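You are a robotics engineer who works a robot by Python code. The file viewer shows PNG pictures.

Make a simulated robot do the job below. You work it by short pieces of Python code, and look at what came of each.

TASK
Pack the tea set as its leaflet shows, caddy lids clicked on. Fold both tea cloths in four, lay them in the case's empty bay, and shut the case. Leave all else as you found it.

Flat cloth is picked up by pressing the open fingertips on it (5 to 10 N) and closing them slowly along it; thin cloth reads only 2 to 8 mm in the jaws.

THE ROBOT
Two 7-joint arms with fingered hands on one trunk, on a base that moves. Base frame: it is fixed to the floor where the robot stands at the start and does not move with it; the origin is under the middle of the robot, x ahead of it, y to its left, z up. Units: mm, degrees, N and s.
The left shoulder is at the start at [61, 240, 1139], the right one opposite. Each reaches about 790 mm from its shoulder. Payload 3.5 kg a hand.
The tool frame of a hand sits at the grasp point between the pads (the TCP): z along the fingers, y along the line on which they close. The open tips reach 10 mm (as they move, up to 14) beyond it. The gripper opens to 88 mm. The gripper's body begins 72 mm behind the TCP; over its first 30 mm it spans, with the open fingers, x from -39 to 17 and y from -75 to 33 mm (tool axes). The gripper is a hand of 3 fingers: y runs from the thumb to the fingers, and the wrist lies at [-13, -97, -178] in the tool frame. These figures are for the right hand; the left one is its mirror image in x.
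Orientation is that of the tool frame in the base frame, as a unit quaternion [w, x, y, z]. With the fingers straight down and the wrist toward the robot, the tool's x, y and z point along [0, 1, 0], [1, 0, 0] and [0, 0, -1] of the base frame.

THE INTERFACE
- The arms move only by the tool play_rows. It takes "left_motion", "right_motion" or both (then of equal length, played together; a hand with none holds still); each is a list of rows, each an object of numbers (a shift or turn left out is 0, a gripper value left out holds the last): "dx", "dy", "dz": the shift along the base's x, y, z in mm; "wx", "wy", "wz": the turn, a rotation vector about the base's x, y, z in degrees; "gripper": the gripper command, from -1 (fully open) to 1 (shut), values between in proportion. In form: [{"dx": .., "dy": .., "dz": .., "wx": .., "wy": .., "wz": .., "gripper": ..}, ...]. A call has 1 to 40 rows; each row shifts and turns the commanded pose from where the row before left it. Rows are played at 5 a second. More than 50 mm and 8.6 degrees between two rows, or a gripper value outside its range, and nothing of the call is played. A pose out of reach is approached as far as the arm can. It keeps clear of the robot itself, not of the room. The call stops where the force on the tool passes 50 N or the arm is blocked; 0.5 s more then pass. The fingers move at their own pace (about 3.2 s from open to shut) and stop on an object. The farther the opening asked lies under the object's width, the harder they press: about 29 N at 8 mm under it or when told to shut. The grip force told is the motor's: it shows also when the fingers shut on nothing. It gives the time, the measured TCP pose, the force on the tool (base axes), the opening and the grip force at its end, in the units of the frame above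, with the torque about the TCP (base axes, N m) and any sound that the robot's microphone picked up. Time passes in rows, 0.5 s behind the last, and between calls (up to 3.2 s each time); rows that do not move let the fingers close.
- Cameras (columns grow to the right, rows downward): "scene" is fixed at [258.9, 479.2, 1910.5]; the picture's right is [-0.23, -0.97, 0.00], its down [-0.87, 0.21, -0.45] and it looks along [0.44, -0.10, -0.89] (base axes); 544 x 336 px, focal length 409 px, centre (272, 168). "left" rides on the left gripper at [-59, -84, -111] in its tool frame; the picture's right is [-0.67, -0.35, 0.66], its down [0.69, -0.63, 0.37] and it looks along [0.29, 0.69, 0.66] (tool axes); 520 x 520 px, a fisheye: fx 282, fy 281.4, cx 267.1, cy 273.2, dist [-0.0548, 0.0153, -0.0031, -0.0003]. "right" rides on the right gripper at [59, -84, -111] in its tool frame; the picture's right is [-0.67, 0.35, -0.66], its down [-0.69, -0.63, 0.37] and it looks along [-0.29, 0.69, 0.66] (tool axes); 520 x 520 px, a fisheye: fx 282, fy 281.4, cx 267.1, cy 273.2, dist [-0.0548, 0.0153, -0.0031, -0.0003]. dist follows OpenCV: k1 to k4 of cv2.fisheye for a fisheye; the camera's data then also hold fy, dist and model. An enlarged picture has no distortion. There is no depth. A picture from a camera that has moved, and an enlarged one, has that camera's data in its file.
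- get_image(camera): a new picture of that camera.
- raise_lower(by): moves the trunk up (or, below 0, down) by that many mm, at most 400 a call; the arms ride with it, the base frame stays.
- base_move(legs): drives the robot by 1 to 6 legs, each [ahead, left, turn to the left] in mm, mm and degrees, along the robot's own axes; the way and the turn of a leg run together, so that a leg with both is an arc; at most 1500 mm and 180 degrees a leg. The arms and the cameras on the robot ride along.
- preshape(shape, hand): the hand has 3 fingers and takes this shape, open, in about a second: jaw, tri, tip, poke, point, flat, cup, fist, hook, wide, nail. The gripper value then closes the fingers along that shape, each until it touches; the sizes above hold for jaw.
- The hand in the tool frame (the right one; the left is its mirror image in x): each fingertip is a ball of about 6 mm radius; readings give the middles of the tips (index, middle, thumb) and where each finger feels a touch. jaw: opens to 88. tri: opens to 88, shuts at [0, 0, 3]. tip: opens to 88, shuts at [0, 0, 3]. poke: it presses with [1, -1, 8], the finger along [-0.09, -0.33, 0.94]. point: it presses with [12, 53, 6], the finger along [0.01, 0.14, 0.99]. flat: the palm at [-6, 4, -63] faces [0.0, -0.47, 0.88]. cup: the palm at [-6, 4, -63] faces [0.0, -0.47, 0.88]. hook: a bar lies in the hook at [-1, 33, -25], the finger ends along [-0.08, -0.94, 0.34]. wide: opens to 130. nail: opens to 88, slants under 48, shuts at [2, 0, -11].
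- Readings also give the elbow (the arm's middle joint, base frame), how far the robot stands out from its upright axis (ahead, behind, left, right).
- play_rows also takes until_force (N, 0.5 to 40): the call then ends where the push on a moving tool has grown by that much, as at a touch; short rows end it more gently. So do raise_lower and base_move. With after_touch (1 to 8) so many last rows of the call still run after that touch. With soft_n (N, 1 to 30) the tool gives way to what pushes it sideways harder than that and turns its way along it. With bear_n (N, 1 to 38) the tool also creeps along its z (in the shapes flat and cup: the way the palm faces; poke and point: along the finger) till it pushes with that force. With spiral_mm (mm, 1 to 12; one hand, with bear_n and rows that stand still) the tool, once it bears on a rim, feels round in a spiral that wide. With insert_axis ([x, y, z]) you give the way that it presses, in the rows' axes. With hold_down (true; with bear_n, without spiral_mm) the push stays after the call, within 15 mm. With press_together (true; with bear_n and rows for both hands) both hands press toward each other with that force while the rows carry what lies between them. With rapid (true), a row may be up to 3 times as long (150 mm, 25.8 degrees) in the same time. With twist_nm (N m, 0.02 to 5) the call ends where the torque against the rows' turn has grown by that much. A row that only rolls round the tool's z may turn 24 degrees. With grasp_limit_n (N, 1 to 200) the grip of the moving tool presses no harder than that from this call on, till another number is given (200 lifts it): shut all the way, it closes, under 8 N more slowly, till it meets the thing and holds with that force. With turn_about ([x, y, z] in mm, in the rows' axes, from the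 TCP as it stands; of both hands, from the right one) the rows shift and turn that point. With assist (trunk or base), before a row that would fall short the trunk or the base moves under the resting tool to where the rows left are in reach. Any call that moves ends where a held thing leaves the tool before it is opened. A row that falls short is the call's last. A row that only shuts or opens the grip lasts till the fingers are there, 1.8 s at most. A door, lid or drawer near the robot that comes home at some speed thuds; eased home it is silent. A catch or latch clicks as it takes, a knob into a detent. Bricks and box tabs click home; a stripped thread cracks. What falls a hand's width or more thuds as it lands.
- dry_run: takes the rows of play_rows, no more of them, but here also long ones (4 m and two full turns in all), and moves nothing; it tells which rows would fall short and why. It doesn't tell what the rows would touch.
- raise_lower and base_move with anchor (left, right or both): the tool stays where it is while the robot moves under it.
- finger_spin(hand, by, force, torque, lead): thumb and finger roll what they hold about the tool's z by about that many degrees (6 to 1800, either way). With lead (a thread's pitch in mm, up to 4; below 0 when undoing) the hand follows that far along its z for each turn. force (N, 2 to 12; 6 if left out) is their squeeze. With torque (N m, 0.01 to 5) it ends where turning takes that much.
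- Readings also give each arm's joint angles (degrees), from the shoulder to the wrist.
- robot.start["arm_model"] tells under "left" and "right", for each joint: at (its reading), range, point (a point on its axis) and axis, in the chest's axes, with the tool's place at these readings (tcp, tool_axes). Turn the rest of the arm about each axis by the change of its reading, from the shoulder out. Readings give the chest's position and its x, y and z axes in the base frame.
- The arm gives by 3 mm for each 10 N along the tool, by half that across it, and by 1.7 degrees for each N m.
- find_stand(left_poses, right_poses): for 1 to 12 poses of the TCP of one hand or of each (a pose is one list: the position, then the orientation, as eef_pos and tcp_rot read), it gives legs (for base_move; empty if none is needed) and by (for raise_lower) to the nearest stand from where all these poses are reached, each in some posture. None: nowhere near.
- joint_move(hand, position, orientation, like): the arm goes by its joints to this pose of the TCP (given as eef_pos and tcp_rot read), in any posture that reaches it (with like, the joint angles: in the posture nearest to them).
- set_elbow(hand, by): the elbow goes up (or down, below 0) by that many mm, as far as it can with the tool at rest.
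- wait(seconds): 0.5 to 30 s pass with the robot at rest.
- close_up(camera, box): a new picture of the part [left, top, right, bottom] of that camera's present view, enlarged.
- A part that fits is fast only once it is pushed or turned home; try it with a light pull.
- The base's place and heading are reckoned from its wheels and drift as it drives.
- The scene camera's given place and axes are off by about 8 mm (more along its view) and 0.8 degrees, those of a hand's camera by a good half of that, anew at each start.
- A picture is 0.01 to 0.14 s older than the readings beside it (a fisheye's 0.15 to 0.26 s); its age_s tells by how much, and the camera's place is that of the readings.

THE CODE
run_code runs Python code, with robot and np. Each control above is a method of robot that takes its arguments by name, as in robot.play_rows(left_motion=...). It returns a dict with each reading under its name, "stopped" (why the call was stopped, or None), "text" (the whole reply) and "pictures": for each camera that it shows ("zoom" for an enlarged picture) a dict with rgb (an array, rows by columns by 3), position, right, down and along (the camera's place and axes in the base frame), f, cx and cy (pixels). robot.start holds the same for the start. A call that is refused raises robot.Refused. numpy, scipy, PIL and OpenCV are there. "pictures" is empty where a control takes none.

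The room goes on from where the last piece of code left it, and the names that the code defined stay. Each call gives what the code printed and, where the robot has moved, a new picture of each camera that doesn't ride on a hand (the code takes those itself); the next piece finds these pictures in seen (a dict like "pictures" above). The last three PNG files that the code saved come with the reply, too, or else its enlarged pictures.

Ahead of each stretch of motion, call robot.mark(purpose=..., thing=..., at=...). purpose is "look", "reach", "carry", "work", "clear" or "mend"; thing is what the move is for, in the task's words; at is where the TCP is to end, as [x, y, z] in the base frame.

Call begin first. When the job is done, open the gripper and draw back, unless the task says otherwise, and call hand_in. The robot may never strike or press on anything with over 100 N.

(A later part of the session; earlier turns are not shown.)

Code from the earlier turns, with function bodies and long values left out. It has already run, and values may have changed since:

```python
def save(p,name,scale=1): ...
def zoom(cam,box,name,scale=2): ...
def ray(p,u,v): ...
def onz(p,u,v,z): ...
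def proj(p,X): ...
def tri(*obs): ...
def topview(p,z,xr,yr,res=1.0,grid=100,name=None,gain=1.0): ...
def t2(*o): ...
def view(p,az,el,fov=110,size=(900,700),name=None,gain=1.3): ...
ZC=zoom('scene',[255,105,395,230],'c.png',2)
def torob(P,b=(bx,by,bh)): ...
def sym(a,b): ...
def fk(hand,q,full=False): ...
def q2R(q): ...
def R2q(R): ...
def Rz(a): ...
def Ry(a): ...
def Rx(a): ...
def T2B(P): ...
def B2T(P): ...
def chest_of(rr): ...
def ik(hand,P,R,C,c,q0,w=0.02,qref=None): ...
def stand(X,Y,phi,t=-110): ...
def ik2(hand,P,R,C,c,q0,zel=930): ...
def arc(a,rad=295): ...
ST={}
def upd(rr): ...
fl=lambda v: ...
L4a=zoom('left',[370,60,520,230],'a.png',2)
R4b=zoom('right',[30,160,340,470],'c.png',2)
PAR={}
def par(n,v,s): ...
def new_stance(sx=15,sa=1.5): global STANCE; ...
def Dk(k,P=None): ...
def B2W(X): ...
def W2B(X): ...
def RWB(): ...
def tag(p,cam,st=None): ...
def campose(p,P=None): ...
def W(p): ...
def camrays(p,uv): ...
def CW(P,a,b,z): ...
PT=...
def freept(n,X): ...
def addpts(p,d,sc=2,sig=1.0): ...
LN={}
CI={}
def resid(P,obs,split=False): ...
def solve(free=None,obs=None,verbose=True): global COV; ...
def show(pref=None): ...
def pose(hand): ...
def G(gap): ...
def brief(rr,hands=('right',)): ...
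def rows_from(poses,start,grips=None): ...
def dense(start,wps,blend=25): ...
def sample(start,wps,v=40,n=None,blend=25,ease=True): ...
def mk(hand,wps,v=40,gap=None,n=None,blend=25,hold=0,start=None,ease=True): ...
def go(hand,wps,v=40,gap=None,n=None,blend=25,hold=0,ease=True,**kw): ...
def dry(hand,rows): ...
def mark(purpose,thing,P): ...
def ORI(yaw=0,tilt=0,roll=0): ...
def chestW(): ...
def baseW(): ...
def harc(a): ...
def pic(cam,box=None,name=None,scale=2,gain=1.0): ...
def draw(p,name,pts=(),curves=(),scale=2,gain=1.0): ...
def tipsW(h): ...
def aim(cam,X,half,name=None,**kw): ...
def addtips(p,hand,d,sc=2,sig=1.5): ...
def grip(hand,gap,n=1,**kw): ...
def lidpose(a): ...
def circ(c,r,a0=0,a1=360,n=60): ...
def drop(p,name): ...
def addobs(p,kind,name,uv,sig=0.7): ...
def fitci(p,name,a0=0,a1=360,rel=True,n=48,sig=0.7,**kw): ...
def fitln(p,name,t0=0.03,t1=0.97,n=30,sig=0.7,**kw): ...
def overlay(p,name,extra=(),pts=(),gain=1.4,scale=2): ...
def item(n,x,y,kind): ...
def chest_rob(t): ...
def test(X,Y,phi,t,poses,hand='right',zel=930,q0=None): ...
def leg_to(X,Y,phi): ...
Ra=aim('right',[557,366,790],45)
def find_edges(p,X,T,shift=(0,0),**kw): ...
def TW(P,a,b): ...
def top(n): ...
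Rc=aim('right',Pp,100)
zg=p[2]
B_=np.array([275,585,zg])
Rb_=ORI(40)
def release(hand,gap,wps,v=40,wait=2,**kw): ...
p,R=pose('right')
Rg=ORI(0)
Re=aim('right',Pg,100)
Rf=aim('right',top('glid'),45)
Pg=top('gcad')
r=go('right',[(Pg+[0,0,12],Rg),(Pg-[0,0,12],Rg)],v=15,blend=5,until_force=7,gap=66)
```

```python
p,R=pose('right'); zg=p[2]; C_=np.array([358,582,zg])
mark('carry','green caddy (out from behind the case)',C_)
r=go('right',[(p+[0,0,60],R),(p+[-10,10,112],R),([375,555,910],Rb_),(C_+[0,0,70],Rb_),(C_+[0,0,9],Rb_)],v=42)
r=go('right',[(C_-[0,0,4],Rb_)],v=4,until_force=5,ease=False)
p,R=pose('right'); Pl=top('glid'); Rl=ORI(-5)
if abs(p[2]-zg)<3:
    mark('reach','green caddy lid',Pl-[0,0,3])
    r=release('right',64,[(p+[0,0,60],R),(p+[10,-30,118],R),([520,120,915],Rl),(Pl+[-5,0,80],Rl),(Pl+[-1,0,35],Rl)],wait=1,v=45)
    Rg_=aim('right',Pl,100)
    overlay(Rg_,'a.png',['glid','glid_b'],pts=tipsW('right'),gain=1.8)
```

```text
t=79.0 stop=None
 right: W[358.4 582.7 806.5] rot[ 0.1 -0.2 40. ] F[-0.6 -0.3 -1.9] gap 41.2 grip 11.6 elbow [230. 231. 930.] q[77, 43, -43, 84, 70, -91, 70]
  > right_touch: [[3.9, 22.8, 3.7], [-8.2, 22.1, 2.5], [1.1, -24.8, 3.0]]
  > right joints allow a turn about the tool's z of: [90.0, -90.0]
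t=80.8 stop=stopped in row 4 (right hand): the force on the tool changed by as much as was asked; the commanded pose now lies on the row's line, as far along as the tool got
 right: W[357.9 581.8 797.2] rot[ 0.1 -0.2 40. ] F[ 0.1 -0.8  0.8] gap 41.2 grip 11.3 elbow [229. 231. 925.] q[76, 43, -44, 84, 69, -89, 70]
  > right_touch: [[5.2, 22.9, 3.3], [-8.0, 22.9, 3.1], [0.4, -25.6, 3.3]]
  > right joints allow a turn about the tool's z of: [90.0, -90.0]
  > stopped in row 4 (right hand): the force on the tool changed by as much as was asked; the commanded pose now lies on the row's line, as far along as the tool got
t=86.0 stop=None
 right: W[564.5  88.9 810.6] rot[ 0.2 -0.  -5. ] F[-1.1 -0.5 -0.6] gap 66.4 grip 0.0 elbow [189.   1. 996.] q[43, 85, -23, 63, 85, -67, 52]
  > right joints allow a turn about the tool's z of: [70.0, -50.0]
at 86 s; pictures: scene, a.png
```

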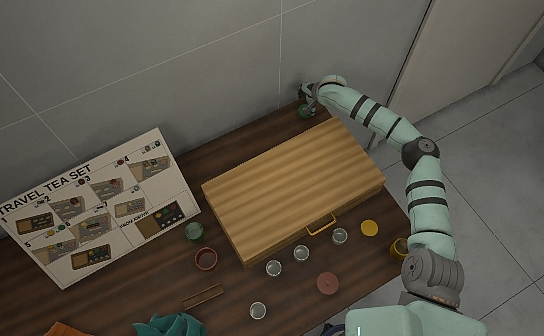

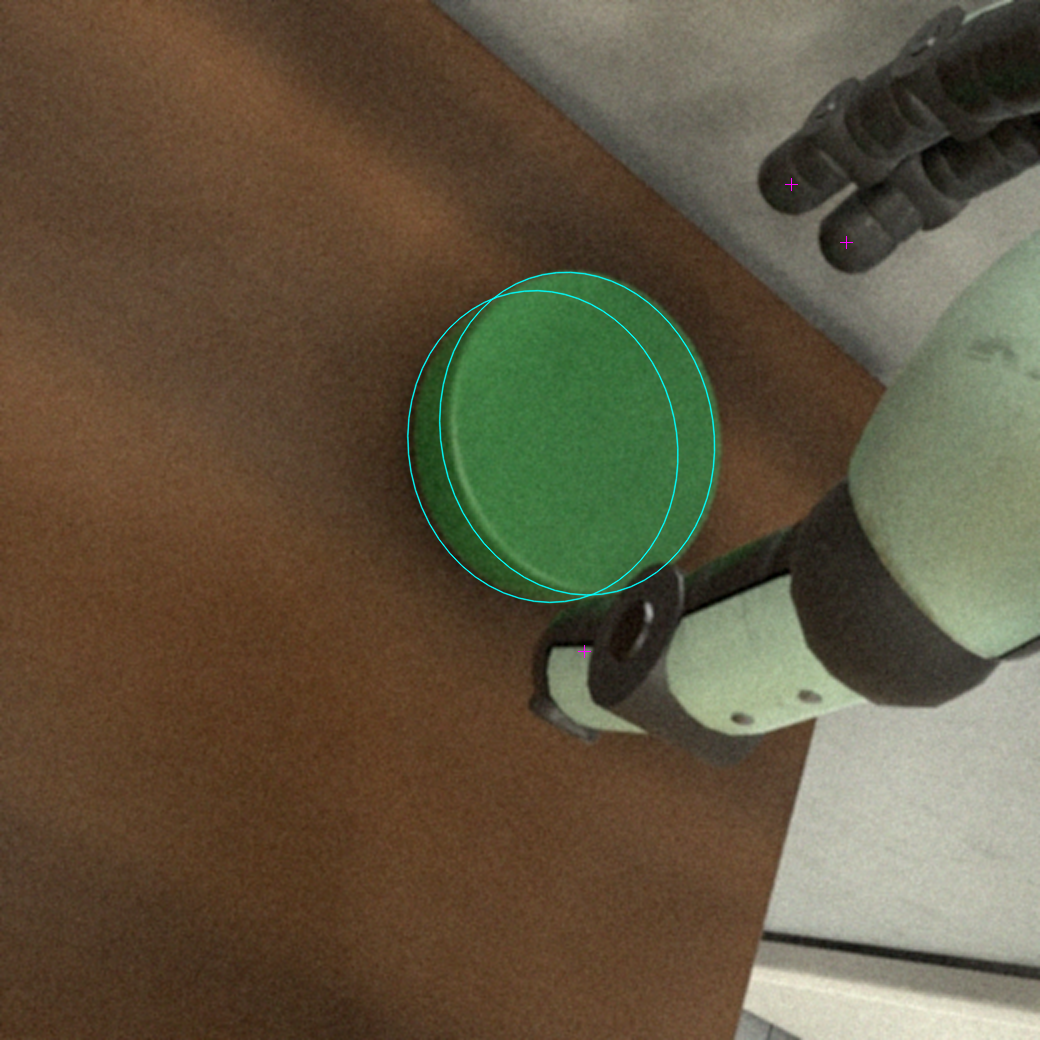

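```python
fitci(Rg_,'glid',-50,100,srch=6); fitci(Rg_,'glid_b',130,230,srch=6); fitln(Rg_,'t_back',0.05,0.3,n=40,srch=6); fitln(Rg_,'t_right',0.7,0.87,n=40,srch=6)
solve(); show(('right','z','lid','plug','gl'))
Pl=top('glid')
r=go('right',[(Pl+[0,0,15],Rl),(Pl-[0,0,2],Rl)],v=15,blend=5,until_force=7)
if not r['stopped']: grip('right',0,n=2,grasp_limit_n=10)
print(ST['right_fingertips'])
p,R=pose('right'); zg=p[2]; A_=np.array([105,603,zg]); Ra_=ORI(50)
dry('right',mk('right',[(p+[0,0,70],R),(p+[-10,10,112],R),([200,520,890],Ra_),(A_+[0,0,70],Ra_),(A_+[0,0,9],Ra_)],v=42))
Rh_=aim('right',Pl,100); overlay(Rh_,'a.png',['glid','glid_b'],pts=tipsW('right'),gain=1.8)
```

```text
rms 0.52
righttx=3.27±0.30  rightrx=0.50±0.04  rightty=-1.35±0.29  rightry=-0.78±0.05  righttz=-2.99±1.09  rightrz=-0.49±0.05  zr=831.40±2.45  zt=757.45±1.00  zf=780.14±3.30  lidR=24.70±0.16  lidH=18.62±0.49  glidx=565.25±2.76  glidy=91.39±2.78  plugH=8.39±0.51
t=88.5 stop=None
 right: W[564.8  92.8 774. ] rot[-0.4  0.3 -5. ] F[-1.   0.3 -1.6] gap 66.4 grip 0.1 elbow [190.   8. 978.] q[42, 82, -24, 62, 82, -63, 51]
  > right joints allow a turn about the tool's z of: [70.0, -50.0]
t=90.4 stop=None
 right: W[564.7  92.9 774. ] rot[-0.4  0.3 -5. ] F[-0.9  0.3 -1.5] gap 39.6 grip 10.1 elbow [190.   8. 978.] q[42, 82, -24, 62, 82, -63, 51]
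  > left_mean force: [0.02, 0.48, -0.32]
  > right_mean force: [-0.93, 0.11, -1.58]
  > right_touch: [[4.0, 20.3, 5.0], [-8.3, 20.9, 4.4], [-0.1, -25.6, 3.4]]
  > right joints allow a turn about the tool's z of: [70.0, -50.0]
[[5.4, 24.4, 2.9], [-9.9, 23.8, 3.4], [0.3, -30.7, 2.9]]
every row is in reach
right fingertips at the last pose, as now bent (base frame): [[426.0, 554.0, 780.0], [439.0, 547.0, 779.0], [406.0, 503.0, 780.0]]
at 90 s; pictures: scene, a.png
```

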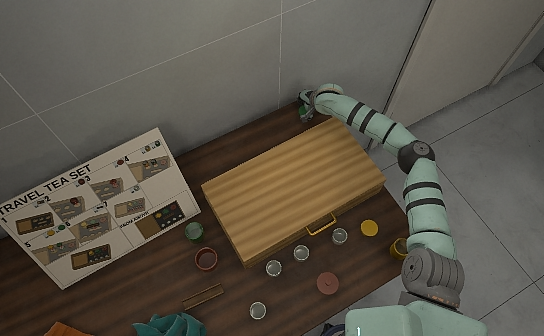

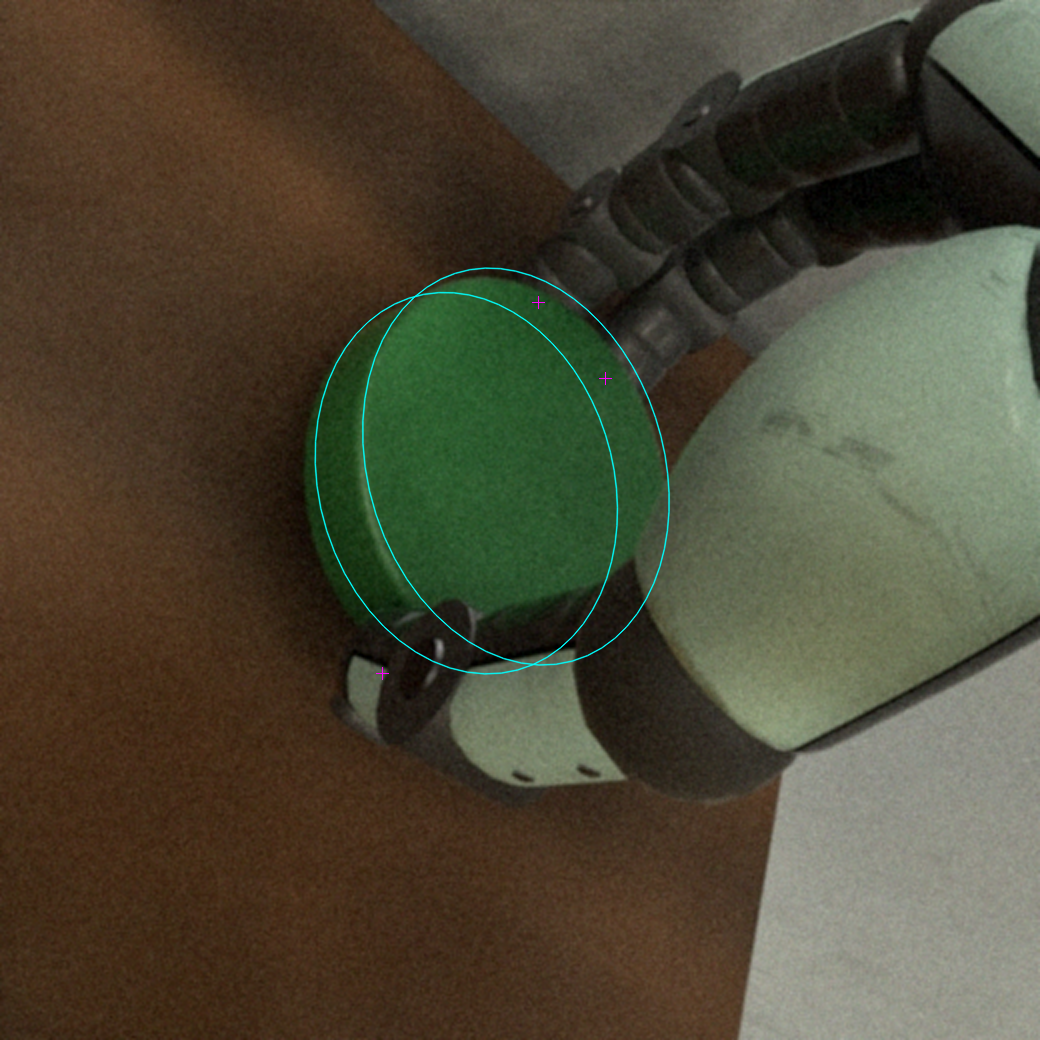

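```python
mark('carry','green caddy lid (out from behind the case)',A_)
r=go('right',[(p+[0,0,70],R),(p+[-10,10,116],R),([200,520,892],Ra_),(A_+[5,-5,85],Ra_),(A_+[0,0,50],Ra_)],v=45)
el=B2W(r['right_elbow'])
if el[2]<925: brief(robot.set_elbow(hand='right',by=float(960-el[2])))
r=go('right',[(A_+[0,0,7],Ra_)],v=20)
r=go('right',[(A_-[0,0,4],Ra_)],v=4,until_force=5,ease=False)
```

```text
t=95.4 stop=None
 right: W[104.7 603.  825. ] rot[ 0.1 -0.1 49.7] F[-0.9 -0.1 -0.5] gap 39.6 grip 10.1 elbow [220. 292. 949.] q[86, 35, -61, 119, 82, -118, 117]
  > right_touch: [[3.9, 20.9, 3.9], [-8.0, 20.9, 4.2], [-1.4, -26.2, 2.8]]
  > right joints allow a turn about the tool's z of: [40.0, -150.0]
t=96.5 stop=None
 right: W[104.9 603.1 780.8] rot[ 0.1  0.  50.1] F[-0.4  0.8 -0.8] gap 39.6 grip 10.1 elbow [213. 284. 918.] q[80, 34, -63, 117, 73, -113, 113]
  > right_touch: [[3.3, 20.6, 4.1], [-8.0, 21.3, 3.7], [-1.8, -26.0, 3.4]]
  > right joints allow a turn about the tool's z of: [40.0, -170.0]
t=98.0 stop=stopped in row 3 (right hand): the force on the tool changed by as much as was asked; the commanded pose now lies on the row's line, as far along as the tool got
 right: W[105.  603.2 773.8] rot[ 0.1 -0.1 50.1] F[ 0.4 -1.1  1.7] gap 39.8 grip 9.8 elbow [211. 282. 913.] q[80, 34, -64, 117, 71, -112, 112]
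  > right_touch: [[4.0, 21.2, 3.7], [-8.2, 19.6, 3.5], [-0.7, -25.9, 3.3]]
  > right joints allow a turn about the tool's z of: [40.0, -170.0]
  > stopped in row 3 (right hand): the force on the tool changed by as much as was asked; the commanded pose now lies on the row's line, as far along as the tool got
at 98 s; pictures: scene
```

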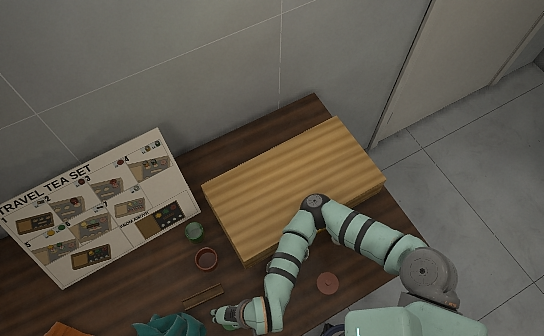

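```python
mark('clear','green caddy lid',[105,603,950])
grip('right',62,n=1)
r=brief(robot.raise_lower(by=175),('left','right')); print(torob(r['chest position'],r['robot x, y, heading']),r['trunk travel left (down, up)'],r['chest axes'])
Sh=pic('scene',[225,150,405,290]); draw(Sh,'a.png',[PT[n](PAR) for n in ('c_LF','c_RF','b_LF','b_RF')],gain=1.3)
Rq=pic('right',name='b.png',gain=1.5)
```

```text
t=99.2 stop=None
 right: W[104.9 603.4 772.8] rot[ 0.1 -0.1 50.1] F[-0.3 -0.  -1.1] gap 62.0 grip 0.1 elbow [210. 282. 913.] q[80, 34, -64, 117, 71, -112, 112]
  > left_mean force: [-0.27, 0.05, -0.36]
  > right_mean force: [0.05, -0.44, 0.0]
  > right joints allow a turn about the tool's z of: [40.0, -170.0]
t=102.0 stop=None
 left: W[-161.1  806.3 1218.1] rot[-0.1 -0.1 35. ] F[-1.6  0.8  0.3] gap 87.6 grip 0.0 elbow [-531.  761. 1340.] q[10, 113, 21, 122, 123, -83, 67]
 right: W[105.6 604.  946.7] rot[ 0.1  0.2 50.1] F[-0.  -0.1 -1.9] gap 62.0 grip 0.1 elbow [ 138.  248. 1085.] q[63, 26, -58, 100, 62, -100, 92]
[  -4.37329232    4.94310776 1211.3       ] [-287.0, 167.0] [[0.6622, 0.7452, -0.0785], [-0.7476, 0.6642, -0.0014], [0.0511, 0.0596, 0.9969]]
at 102 s; pictures: scene, a.png, b.png
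```

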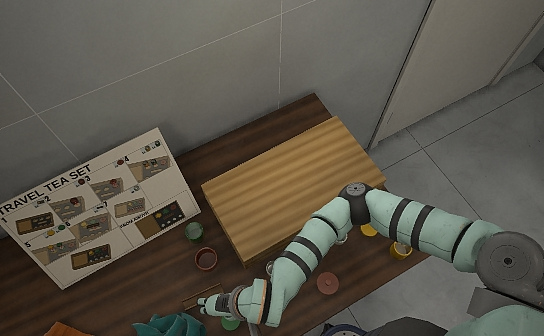

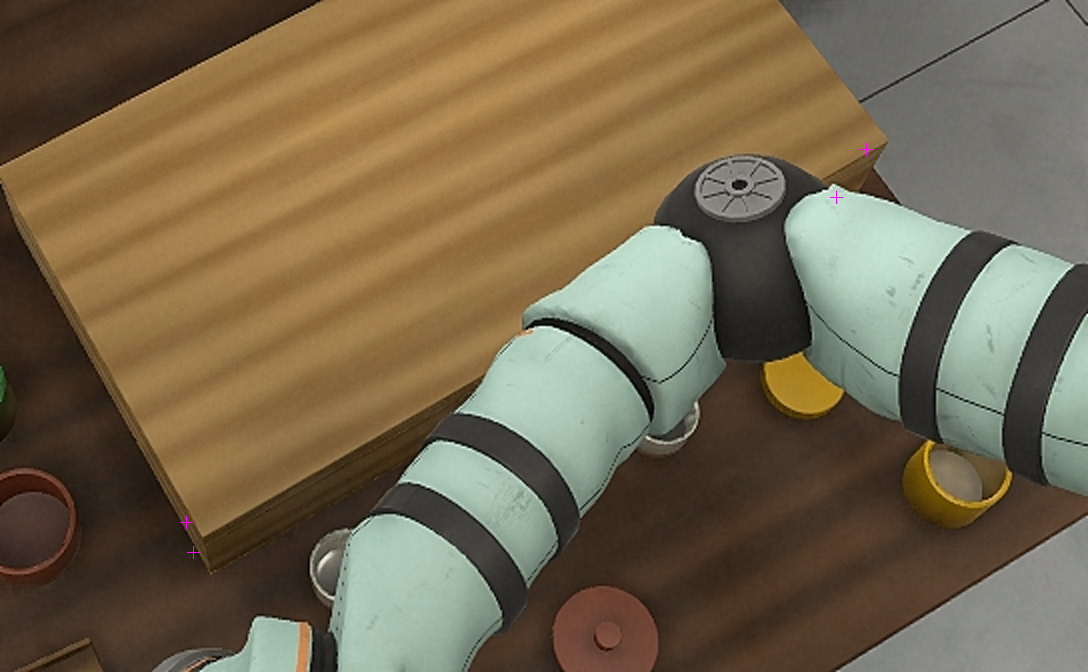

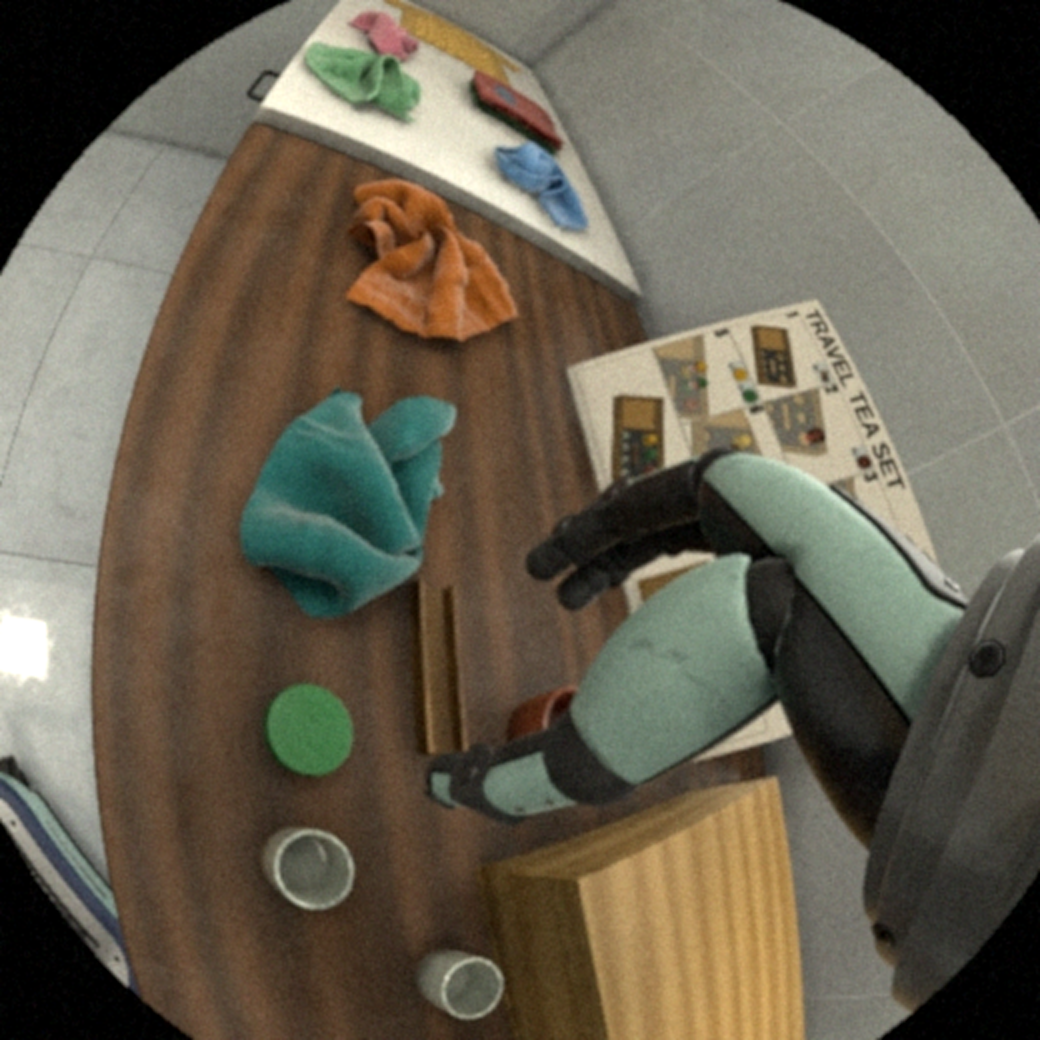

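```python
Rq1=aim('right',[140,600,770],90); Rq2=aim('right',[150,750,780],75); Rq3=aim('right',[220,1020,780],55); Rq4=aim('right',[140,480,790],80)
def CWv(P,v,a,b,z):
    s_='' if v==0 else str(v); c,s=np.cos(np.radians(P['ca'+s_])),np.sin(np.radians(P['ca'+s_])); return np.array([P['cx'+s_]+c*a-s*b,P['cy'+s_]+s*a+c*b,z])
HOLES=dict(yel=(190,220,27),grn=(190,140,27),pot=(190,53,32),c1=(52,234,23),c2=(52,169,23),c3=(52,104,23),c4=(52,39,23))
for n,(a,b,rad) in HOLES.items(): par('h'+n+'a',a,20);par('h'+n+'b',b,20)
for n,v in dict(rcad=27,rring=33,rpot=32,rcup=23,lidT=21).items(): par(n,v,10)
CV=0
def defcase(v):
    t=f'@{v}'; c=lambda P,a,b,z:CWv(P,v,a,b,z)
    for n in HOLES:
        k='rcad' if n in('yel','grn') else 'rpot' if n=='pot' else 'rcup'
        CI['h'+n+t]=lambda P,n=n,k=k:(c(P,P['h'+n+'a'],P['h'+n+'b'],P['zf']),P[k])
    for n in ('yel','grn'): CI['r'+n+t]=lambda P,n=n:(c(P,P['h'+n+'a'],P['h'+n+'b'],P['zf']+0.3),P['rring'])
    cor=dict(RF=(0,0),LF=(0,1),RB=(1,0),LB=(1,1))
    for n,(i,j) in cor.items():
        PT['c_'+n+t]=lambda P,i=i,j=j:c(P,i*P['Wc'],j*P['Lc'],P['zr'])
        PT['i_'+n+t]=lambda P,i=i,j=j:c(P,i*P['Wc']+(1-2*i)*P['tw'],j*P['Lc']+(1-2*j)*P['tw'],P['zr'])
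        PT['b_'+n+t]=lambda P,i=i,j=j:c(P,i*P['Wc'],j*P['Lc'],P['zt'])
        PT['k_'+n+t]=lambda P,i=i,j=j:c(P,i*P['Wc'],j*P['Lc'],P['zr']+P['lidT'])
        PT['s_'+n+t]=lambda P,i=i,j=j:c(P,P['sa'+str(i)],P['sb'+str(j)],P['zf'])
    for pre in 'cibks':
        for n,(a,b) in dict(F=('RF','LF'),B=('RB','LB'),R=('RF','RB'),L=('LF','LB')).items():
            LN[pre+n+t]=lambda P,a=pre+'_'+a+t,b=pre+'_'+b+t:(PT[a](P),PT[b](P))
def newcase(dx=0,dy=0,da=0):
    global CV
    s_='' if CV==0 else str(CV); CV+=1
    par(f'cx{CV}',PAR['cx'+s_]+dx,30);par(f'cy{CV}',PAR['cy'+s_]+dy,30);par(f'ca{CV}',PAR['ca'+s_]+da,5); defcase(CV)
defcase(0)
for n,uv in dict(yel=(311,356),grn=(432,294),pot=(560,229),c1=(418,568),c2=(520,512),c3=(620,458),c4=(717,406)).items():
    X=onz(W(ZC),uv[0]/2,uv[1]/2,PAR['zf']); l=Rz(-PAR['ca'])@(X-[PAR['cx'],PAR['cy'],0]); par('h'+n+'a',l[0],20);par('h'+n+'b',l[1],20)
HP=[n for n in PAR if n[0]=='h' and n[-1] in 'ab']+['rcad','rring','rpot','rcup']
for it in range(2):
    for n in ('yel','grn'): fitci(ZC,'r'+n+'@0',srch=2.5);fitci(ZC,'h'+n+'@0',srch=2.5)
    for n in ('pot','c1','c2','c3','c4'): fitci(ZC,'h'+n+'@0',srch=3,thr=2,near=0.3)
    solve(HP)
for p in (R4b,L4a):
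    for n in ('yel','grn'): fitci(p,'r'+n+'@0',srch=3,near=0.5)
newcase(-14,-3,0.8)
addpts(Sh,{'k_LF@1':(203,537),'k_RF@1':(887,142),'k_LB@1':(0,167),'b_LF@1':(212,573)})
addpts(Rq,{'k_LF@1':(579,877),'k_LB@1':(777,778),'b_LF@1':(482,867)},sig=1)
solve(); show(('c','z','h','r','lidT','Lc','Wc','D2'))
overlay(ZC,'a.png'); overlay(R4b,'b.png',['hpot@0'],gain=1.8);overlay(L4a,'c.png',['hpot@0','hc1@0','hc2@0'],gain=1.8)
```

```text
rms 0.45
rms 0.45
rms 0.45
righttx=3.23±0.30  rightrx=0.50±0.04  rightty=-1.36±0.29  rightry=-0.76±0.05  righttz=-3.31±1.05  rightrz=-0.48±0.05  cx=221.63±2.41  cy=47.25±2.07  ca=0.12±0.32  zr=830.05±1.92  Lc=460.70±1.24  Wc=248.43±0.99  zt=757.78±0.98  zf=780.13±2.26  hLx=559.41±2.34  hLy=316.00±2.42  hLz=1095.85±0.76  hRx=559.24±2.68  hRy=240.39±2.48  hRz=1096.65±0.89  hLLx=471.24±3.07  hLLy=438.82±2.39  hLLz=831.86±3.17  hLRx=470.68±3.11  hLRy=398.05±2.38  hLRz=832.14±3.39  hRLx=471.69±3.30  hRLy=156.56±2.88  hRLz=832.04±3.81  hRRx=470.39±3.30  hRRy=117.13±3.00  hRRz=832.88±3.73  cadR=24.71±0.26  cadH=48.70±1.11  cupR=21.00±10.00  cupH=36.00±15.00  D2x=2.98±2.52  D2y=24.41±2.85  D2a=2.54±0.32  hyela=188.41±1.29  hyelb=224.36±1.29  hgrna=188.49±1.31  hgrnb=143.85±1.39  hpota=188.46±1.45  hpotb=56.33±1.55  hc1a=50.37±1.08  hc1b=237.11±1.37  hc2a=50.47±1.11  hc2b=171.74±1.41  hc3a=50.34±1.16  hc3b=106.03±1.48  hc4a=50.37±1.22  hc4b=40.58±1.55  rcad=25.88±0.30  rring=31.51±0.23  rpot=30.32±0.45  rcup=21.39±0.21  lidT=18.80±2.05  cx1=214.66±2.64  cy1=43.66±2.16  ca1=1.10±0.35
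at 102 s; pictures: a.png, b.png, c.png
```

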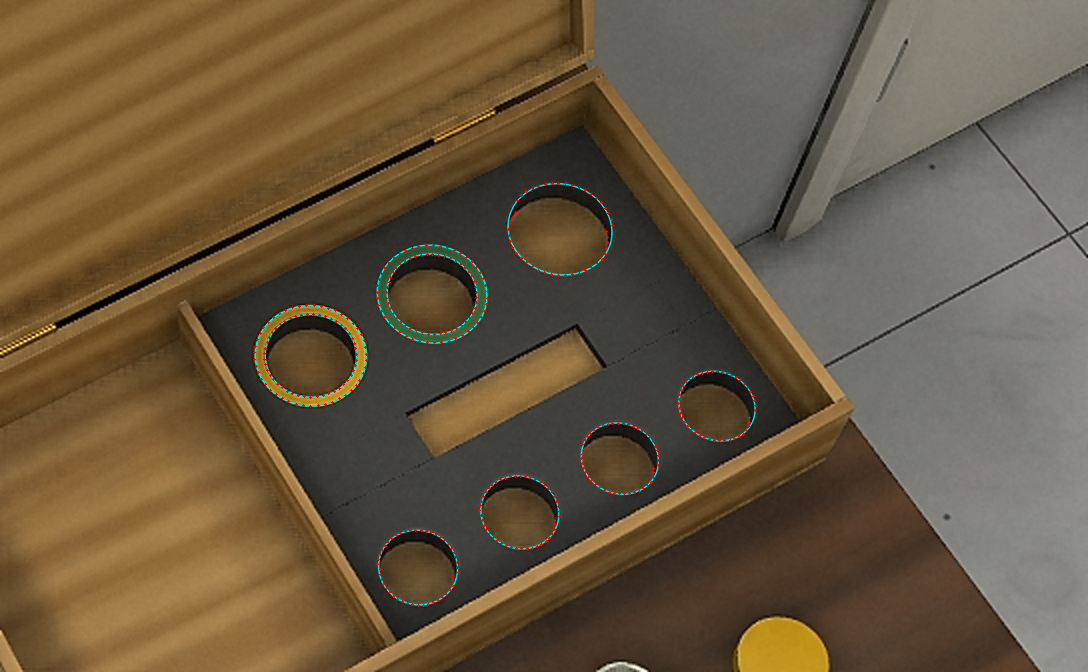

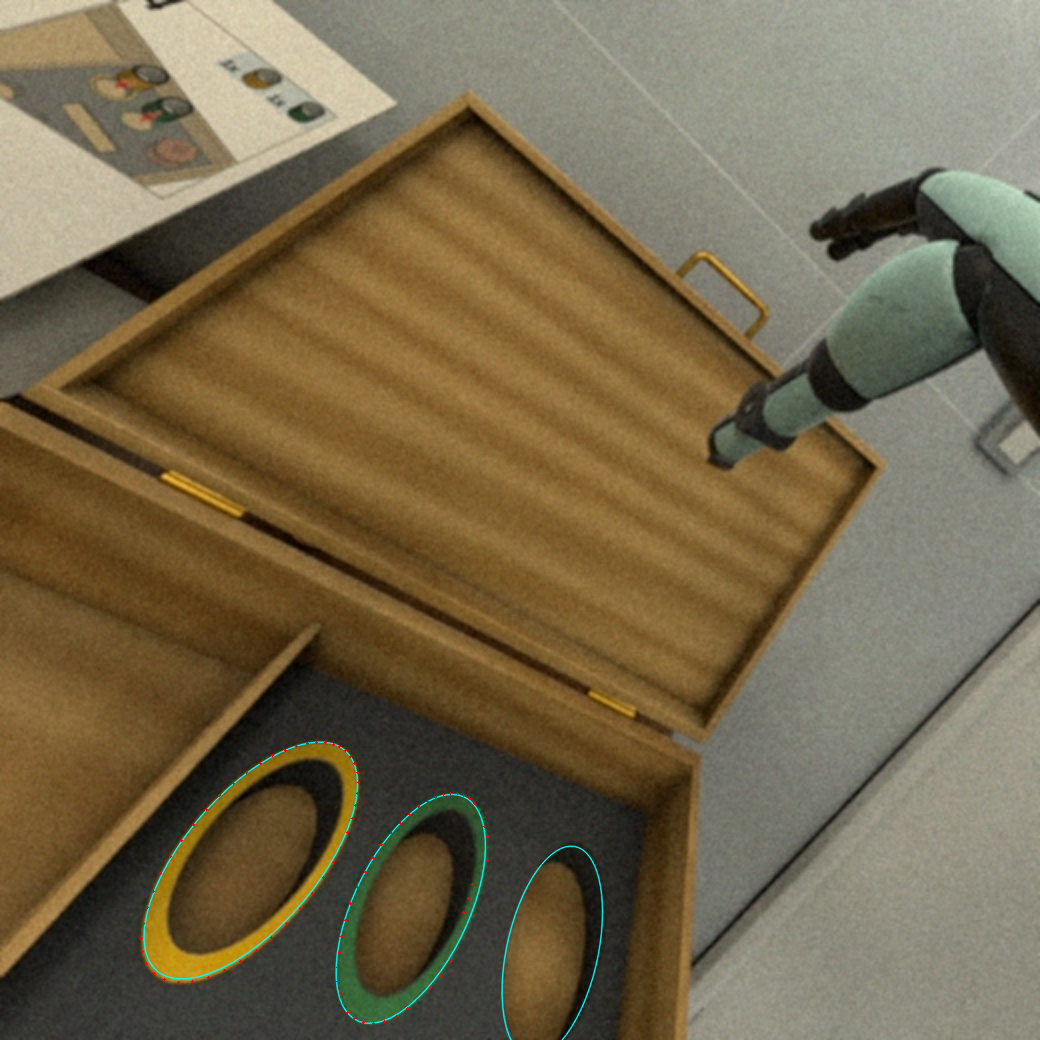

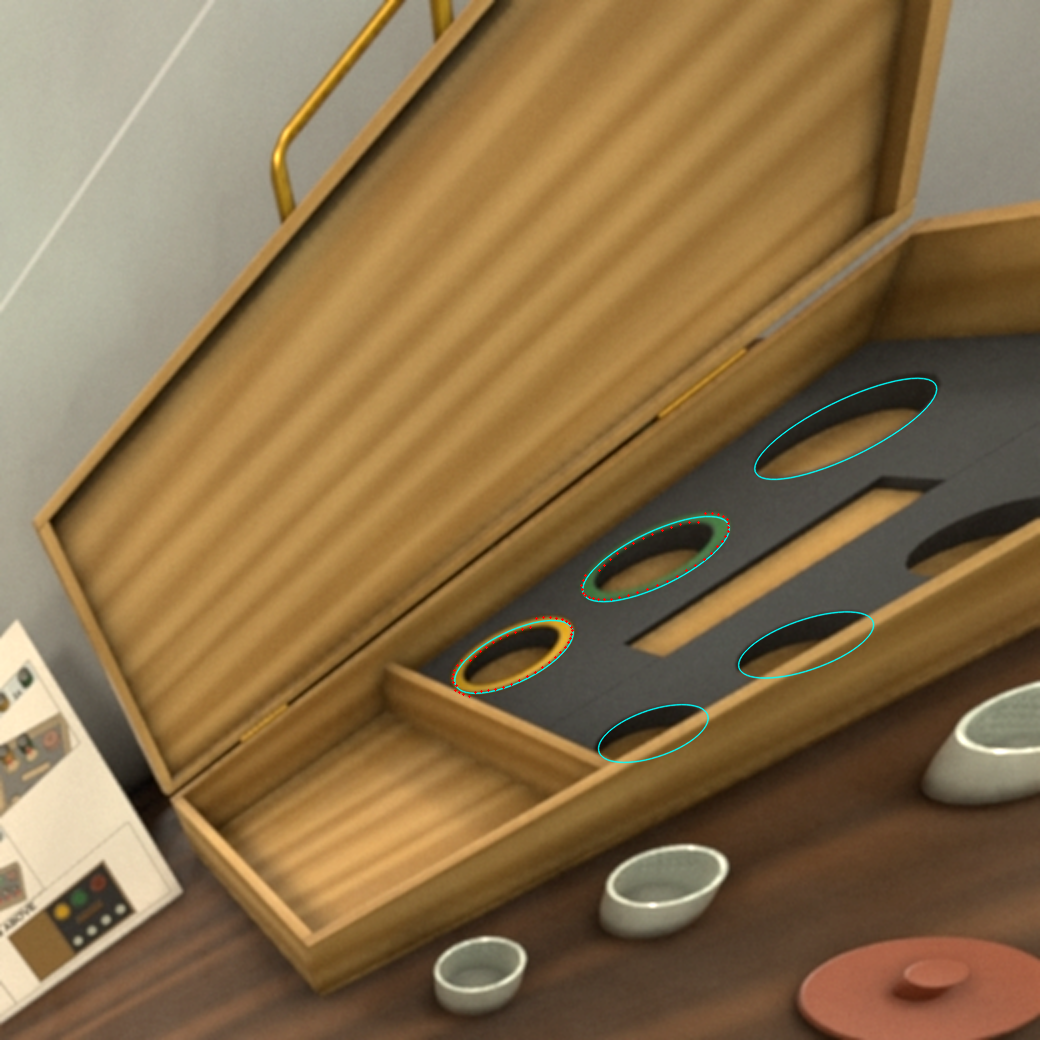

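```python
def caseP(a,b,z): return CWv(PAR,CV,a,b,z)
def cyaw(): return PAR[f'ca{CV}']
def harc(a): return caseP(249.5-278.6*np.cos(np.radians(a)),230.3,832+278.6*np.sin(np.radians(a)))
def lidpose(a,off=(0,0,-7)):
    R=ORI(cyaw(),np.interp(a,[0,60,108],[38,42,35])); return (harc(a)-R@np.array(off),R)
Hc=harc(1.6); Rh=ORI(cyaw(),38); print(Hc)
pre=Hc-Rh@np.array([0,3,35])
wps=[([150,420,950],ORI(25,15)),(pre+[0,10,45],Rh),(pre,Rh)]
dry('right',mk('right',wps,v=40)+rows_from([lidpose(a) for a in np.linspace(1.6,108,14)],(pre,Rh)))
mark('reach',"case lid's handle",Hc)
r=go('right',wps,v=40,gap=21,hold=1)
Ri=aim('right',Hc,110); draw(Ri,'a.png',tipsW('right'),[np.array([Hc+Rz(cyaw())@[0,-38,0],Hc+Rz(cyaw())@[0,38,0]]),np.linspace(*LN['kF@1'](PAR)),np.linspace(*LN['bF@1'](PAR))],gain=1.5)
Si=aim('scene',Hc,45); draw(Si,'b.png',tipsW('right'),[np.array([Hc+Rz(cyaw())@[0,-38,0],Hc+Rz(cyaw())@[0,38,0]])],gain=1.3)
```

```text
[181.25414674 273.36597899 839.77896855]
every row is in reach
right fingertips at the last pose, as now bent (base frame): [[957.0, 329.0, 1111.0], [960.0, 315.0, 1112.0], [898.0, 309.0, 1069.0]]
t=105.5 stop=None
 right: W[156.1 272.2 866.7] rot[ -0.2 -38.4   0.9] F[-0.4 -0.7 -1.4] gap 19.8 grip 0.0 elbow [ 39. -18. 999.] q[11, 50, -63, 129, 1, -131, 147]
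  > right joints allow a turn about the tool's z of: [80.0, -350.0]
at 106 s; pictures: scene, a.png, b.png
```

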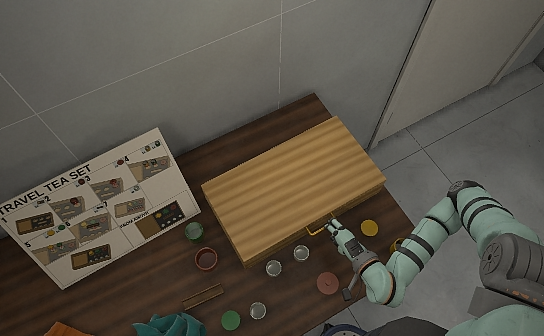

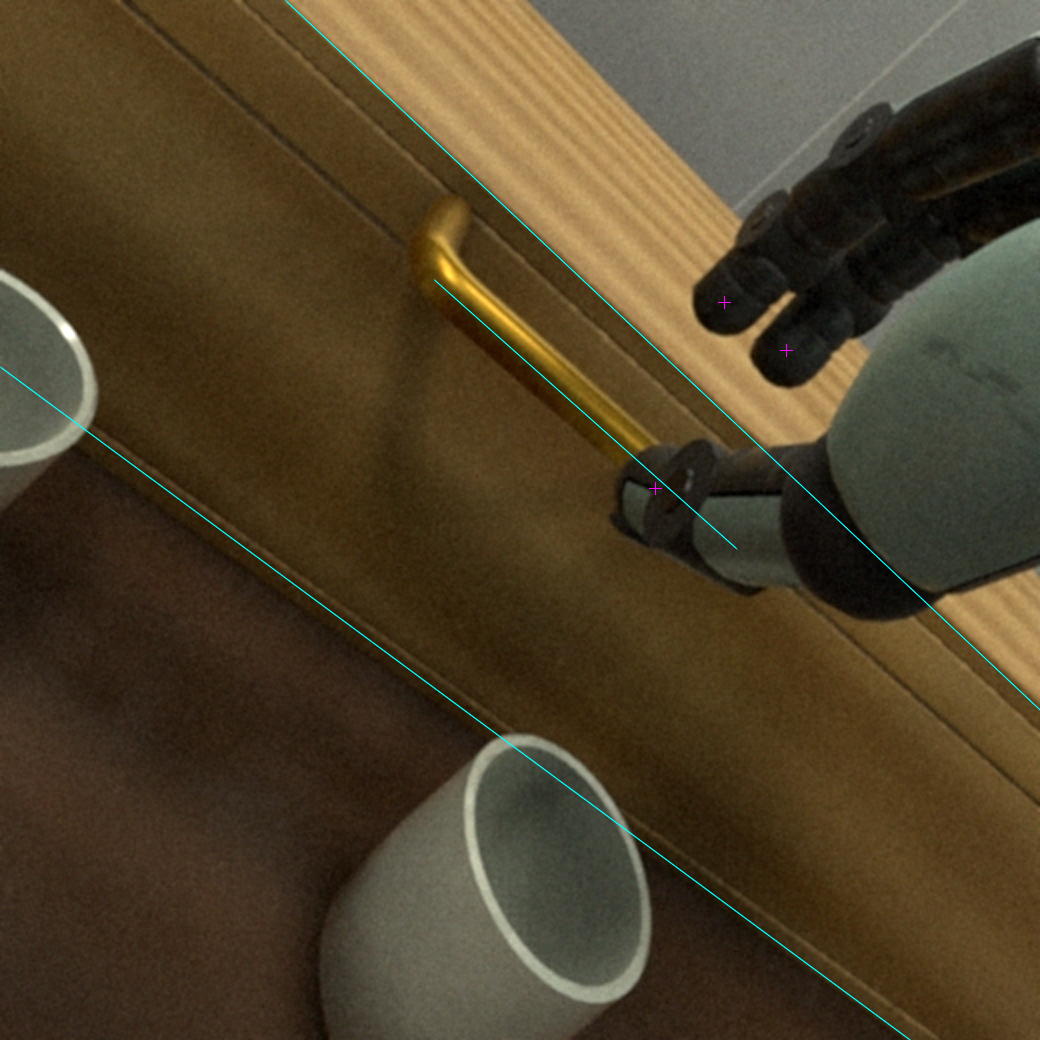

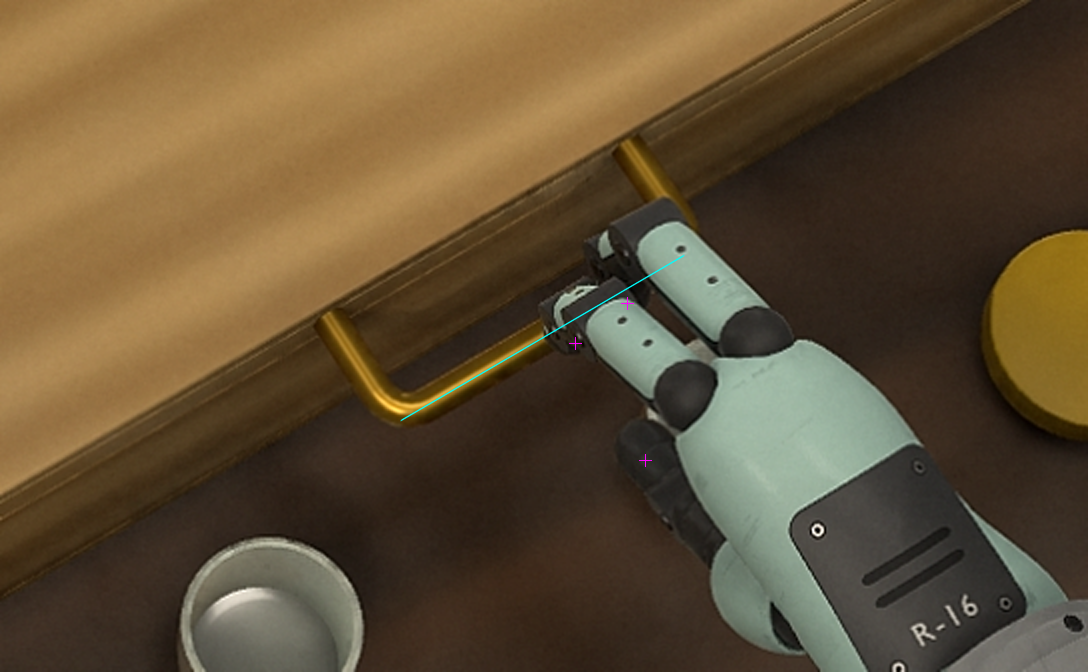

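```python
r=go('right',[(Hc-Rh@np.array([0,2.5,-6]),Rh)],v=14,until_force=8)
if not r['stopped']:
    p,R=pose('right'); p1=lidpose(1.6)[0]
    rows=mk('right',[(p1,Rh)],n=2,gap=0,hold=3,ease=False)
    r=brief(robot.play_rows(right_motion=rows,grasp_limit_n=10))
    mark('work','case lid (open it again)',lidpose(108)[0])
    r=go('right',[lidpose(a) for a in np.linspace(1.6,60,25)[1:]],v=20,blend=0,hold=2)
    Rj=aim('right',harc(60),90); draw(Rj,'a.png',tipsW('right'),[np.array([harc(60)+Rz(cyaw())@[0,-38,0],harc(60)+Rz(cyaw())@[0,38,0]])],gain=1.5)
    Sj=pic('scene',[225,150,405,290]); draw(Sj,'b.png',[PT[n+'@1'](PAR) for n in ('c_LF','c_RF','b_LF','b_RF')],gain=1.3)
```

```text
t=107.6 stop=None
 right: W[182.8 272.9 834.4] rot[ -0.  -38.    1.4] F[-1.  -1.8  0.1] gap 20.0 grip 0.1 elbow [  52.  -13. 1005.] q[14, 51, -64, 120, -1, -123, 149]
  > right_touch: [-, [-9.8, 29.7, 1.6], -]
  > right joints allow a turn about the tool's z of: [80.0, -140.0]
t=109.1 stop=None
 right: W[186.7 274.  833.3] rot[  0.1 -37.9   1.2] F[ 2.5 -0.7 -2.4] gap 0.0 grip 10.4 elbow [  57.  -10. 1007.] q[15, 51, -65, 120, 0, -123, 150]
  > left_mean force: [-0.32, 1.25, -0.62]
  > right_mean force: [1.36, -1.08, -1.86]
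  > right_touch: [[6.5, 4.7, -10.9], -, -]
  > right joints allow a turn about the tool's z of: [80.0, -140.0]
t=113.6 stop=None
 right: W[ 325.6  275.9 1067.6] rot[ -0.3 -42.    1.1] F[ 1.6 -1.3 -6.6] gap 0.0 grip 10.4 elbow [ 128.  -28. 1136.] q[31, 73, -36, 132, 33, -116, 127]
  > left_mean force: [-0.01, 0.62, -0.16]
  > right_mean force: [0.47, -1.04, -5.46]
  > right_touch: [[7.6, 2.2, -8.9], -, [1.0, -3.6, -5.9]]
  > right joints allow a turn about the tool's z of: [120.0, -80.0]
at 114 s; pictures: scene, a.png, b.png
```

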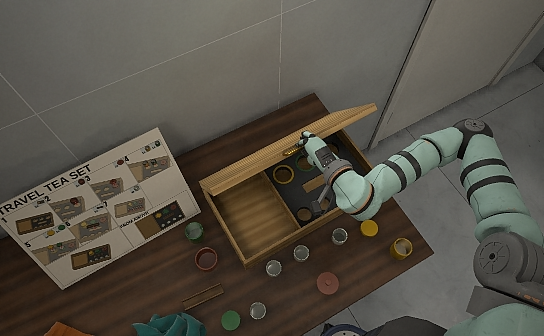

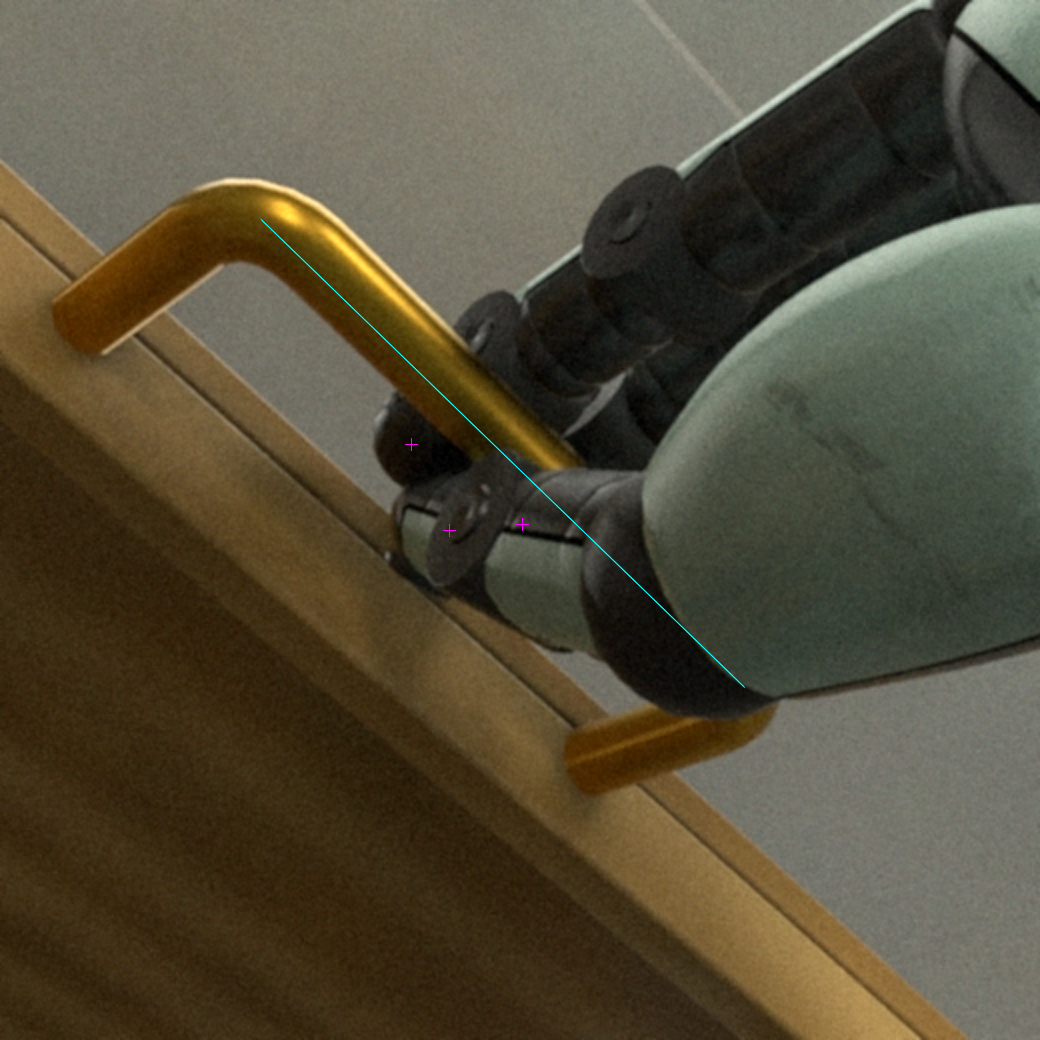

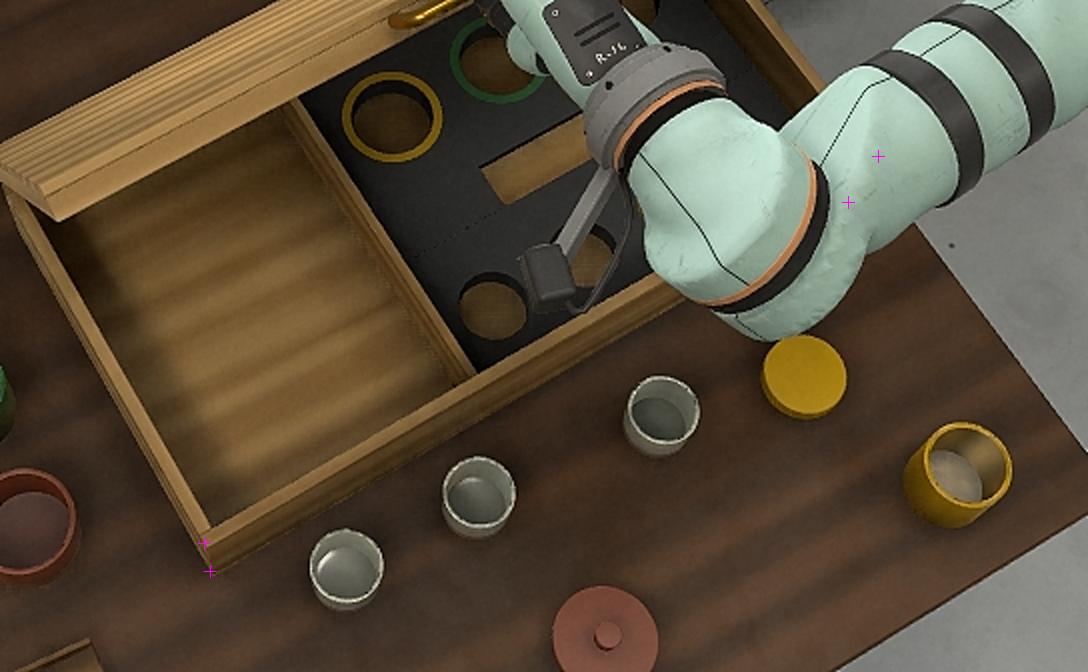

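```python
r=go('right',[lidpose(a,(0,0,-8)) for a in np.linspace(60,107.5,25)[1:]],v=18,blend=0,hold=2)
Rj=aim('right',harc(108),90); draw(Rj,'a.png',tipsW('right'),[np.array([harc(108.5)+Rz(cyaw())@[0,-38,0],harc(108.5)+Rz(cyaw())@[0,38,0]])],gain=1.5)
```

```text
t=116.9 stop=None
 right: W[ 546.5  281.3 1091.4] rot[  0.2 -34.9   0.9] F[-0.8  0.8 -6.2] gap 0.0 grip 9.3 elbow [ 173.   48. 1170.] q[55, 67, -42, 78, 32, -66, 91]
  > left_mean force: [-0.26, 1.02, -0.87]
  > right_mean force: [-1.02, 0.7, -6.13]
  > right_touch: [[5.8, 2.1, -10.1], -, [-0.2, -4.9, -6.2]]
  > right joints allow a turn about the tool's z of: [80.0, -40.0]
at 117 s; pictures: scene, a.png
```

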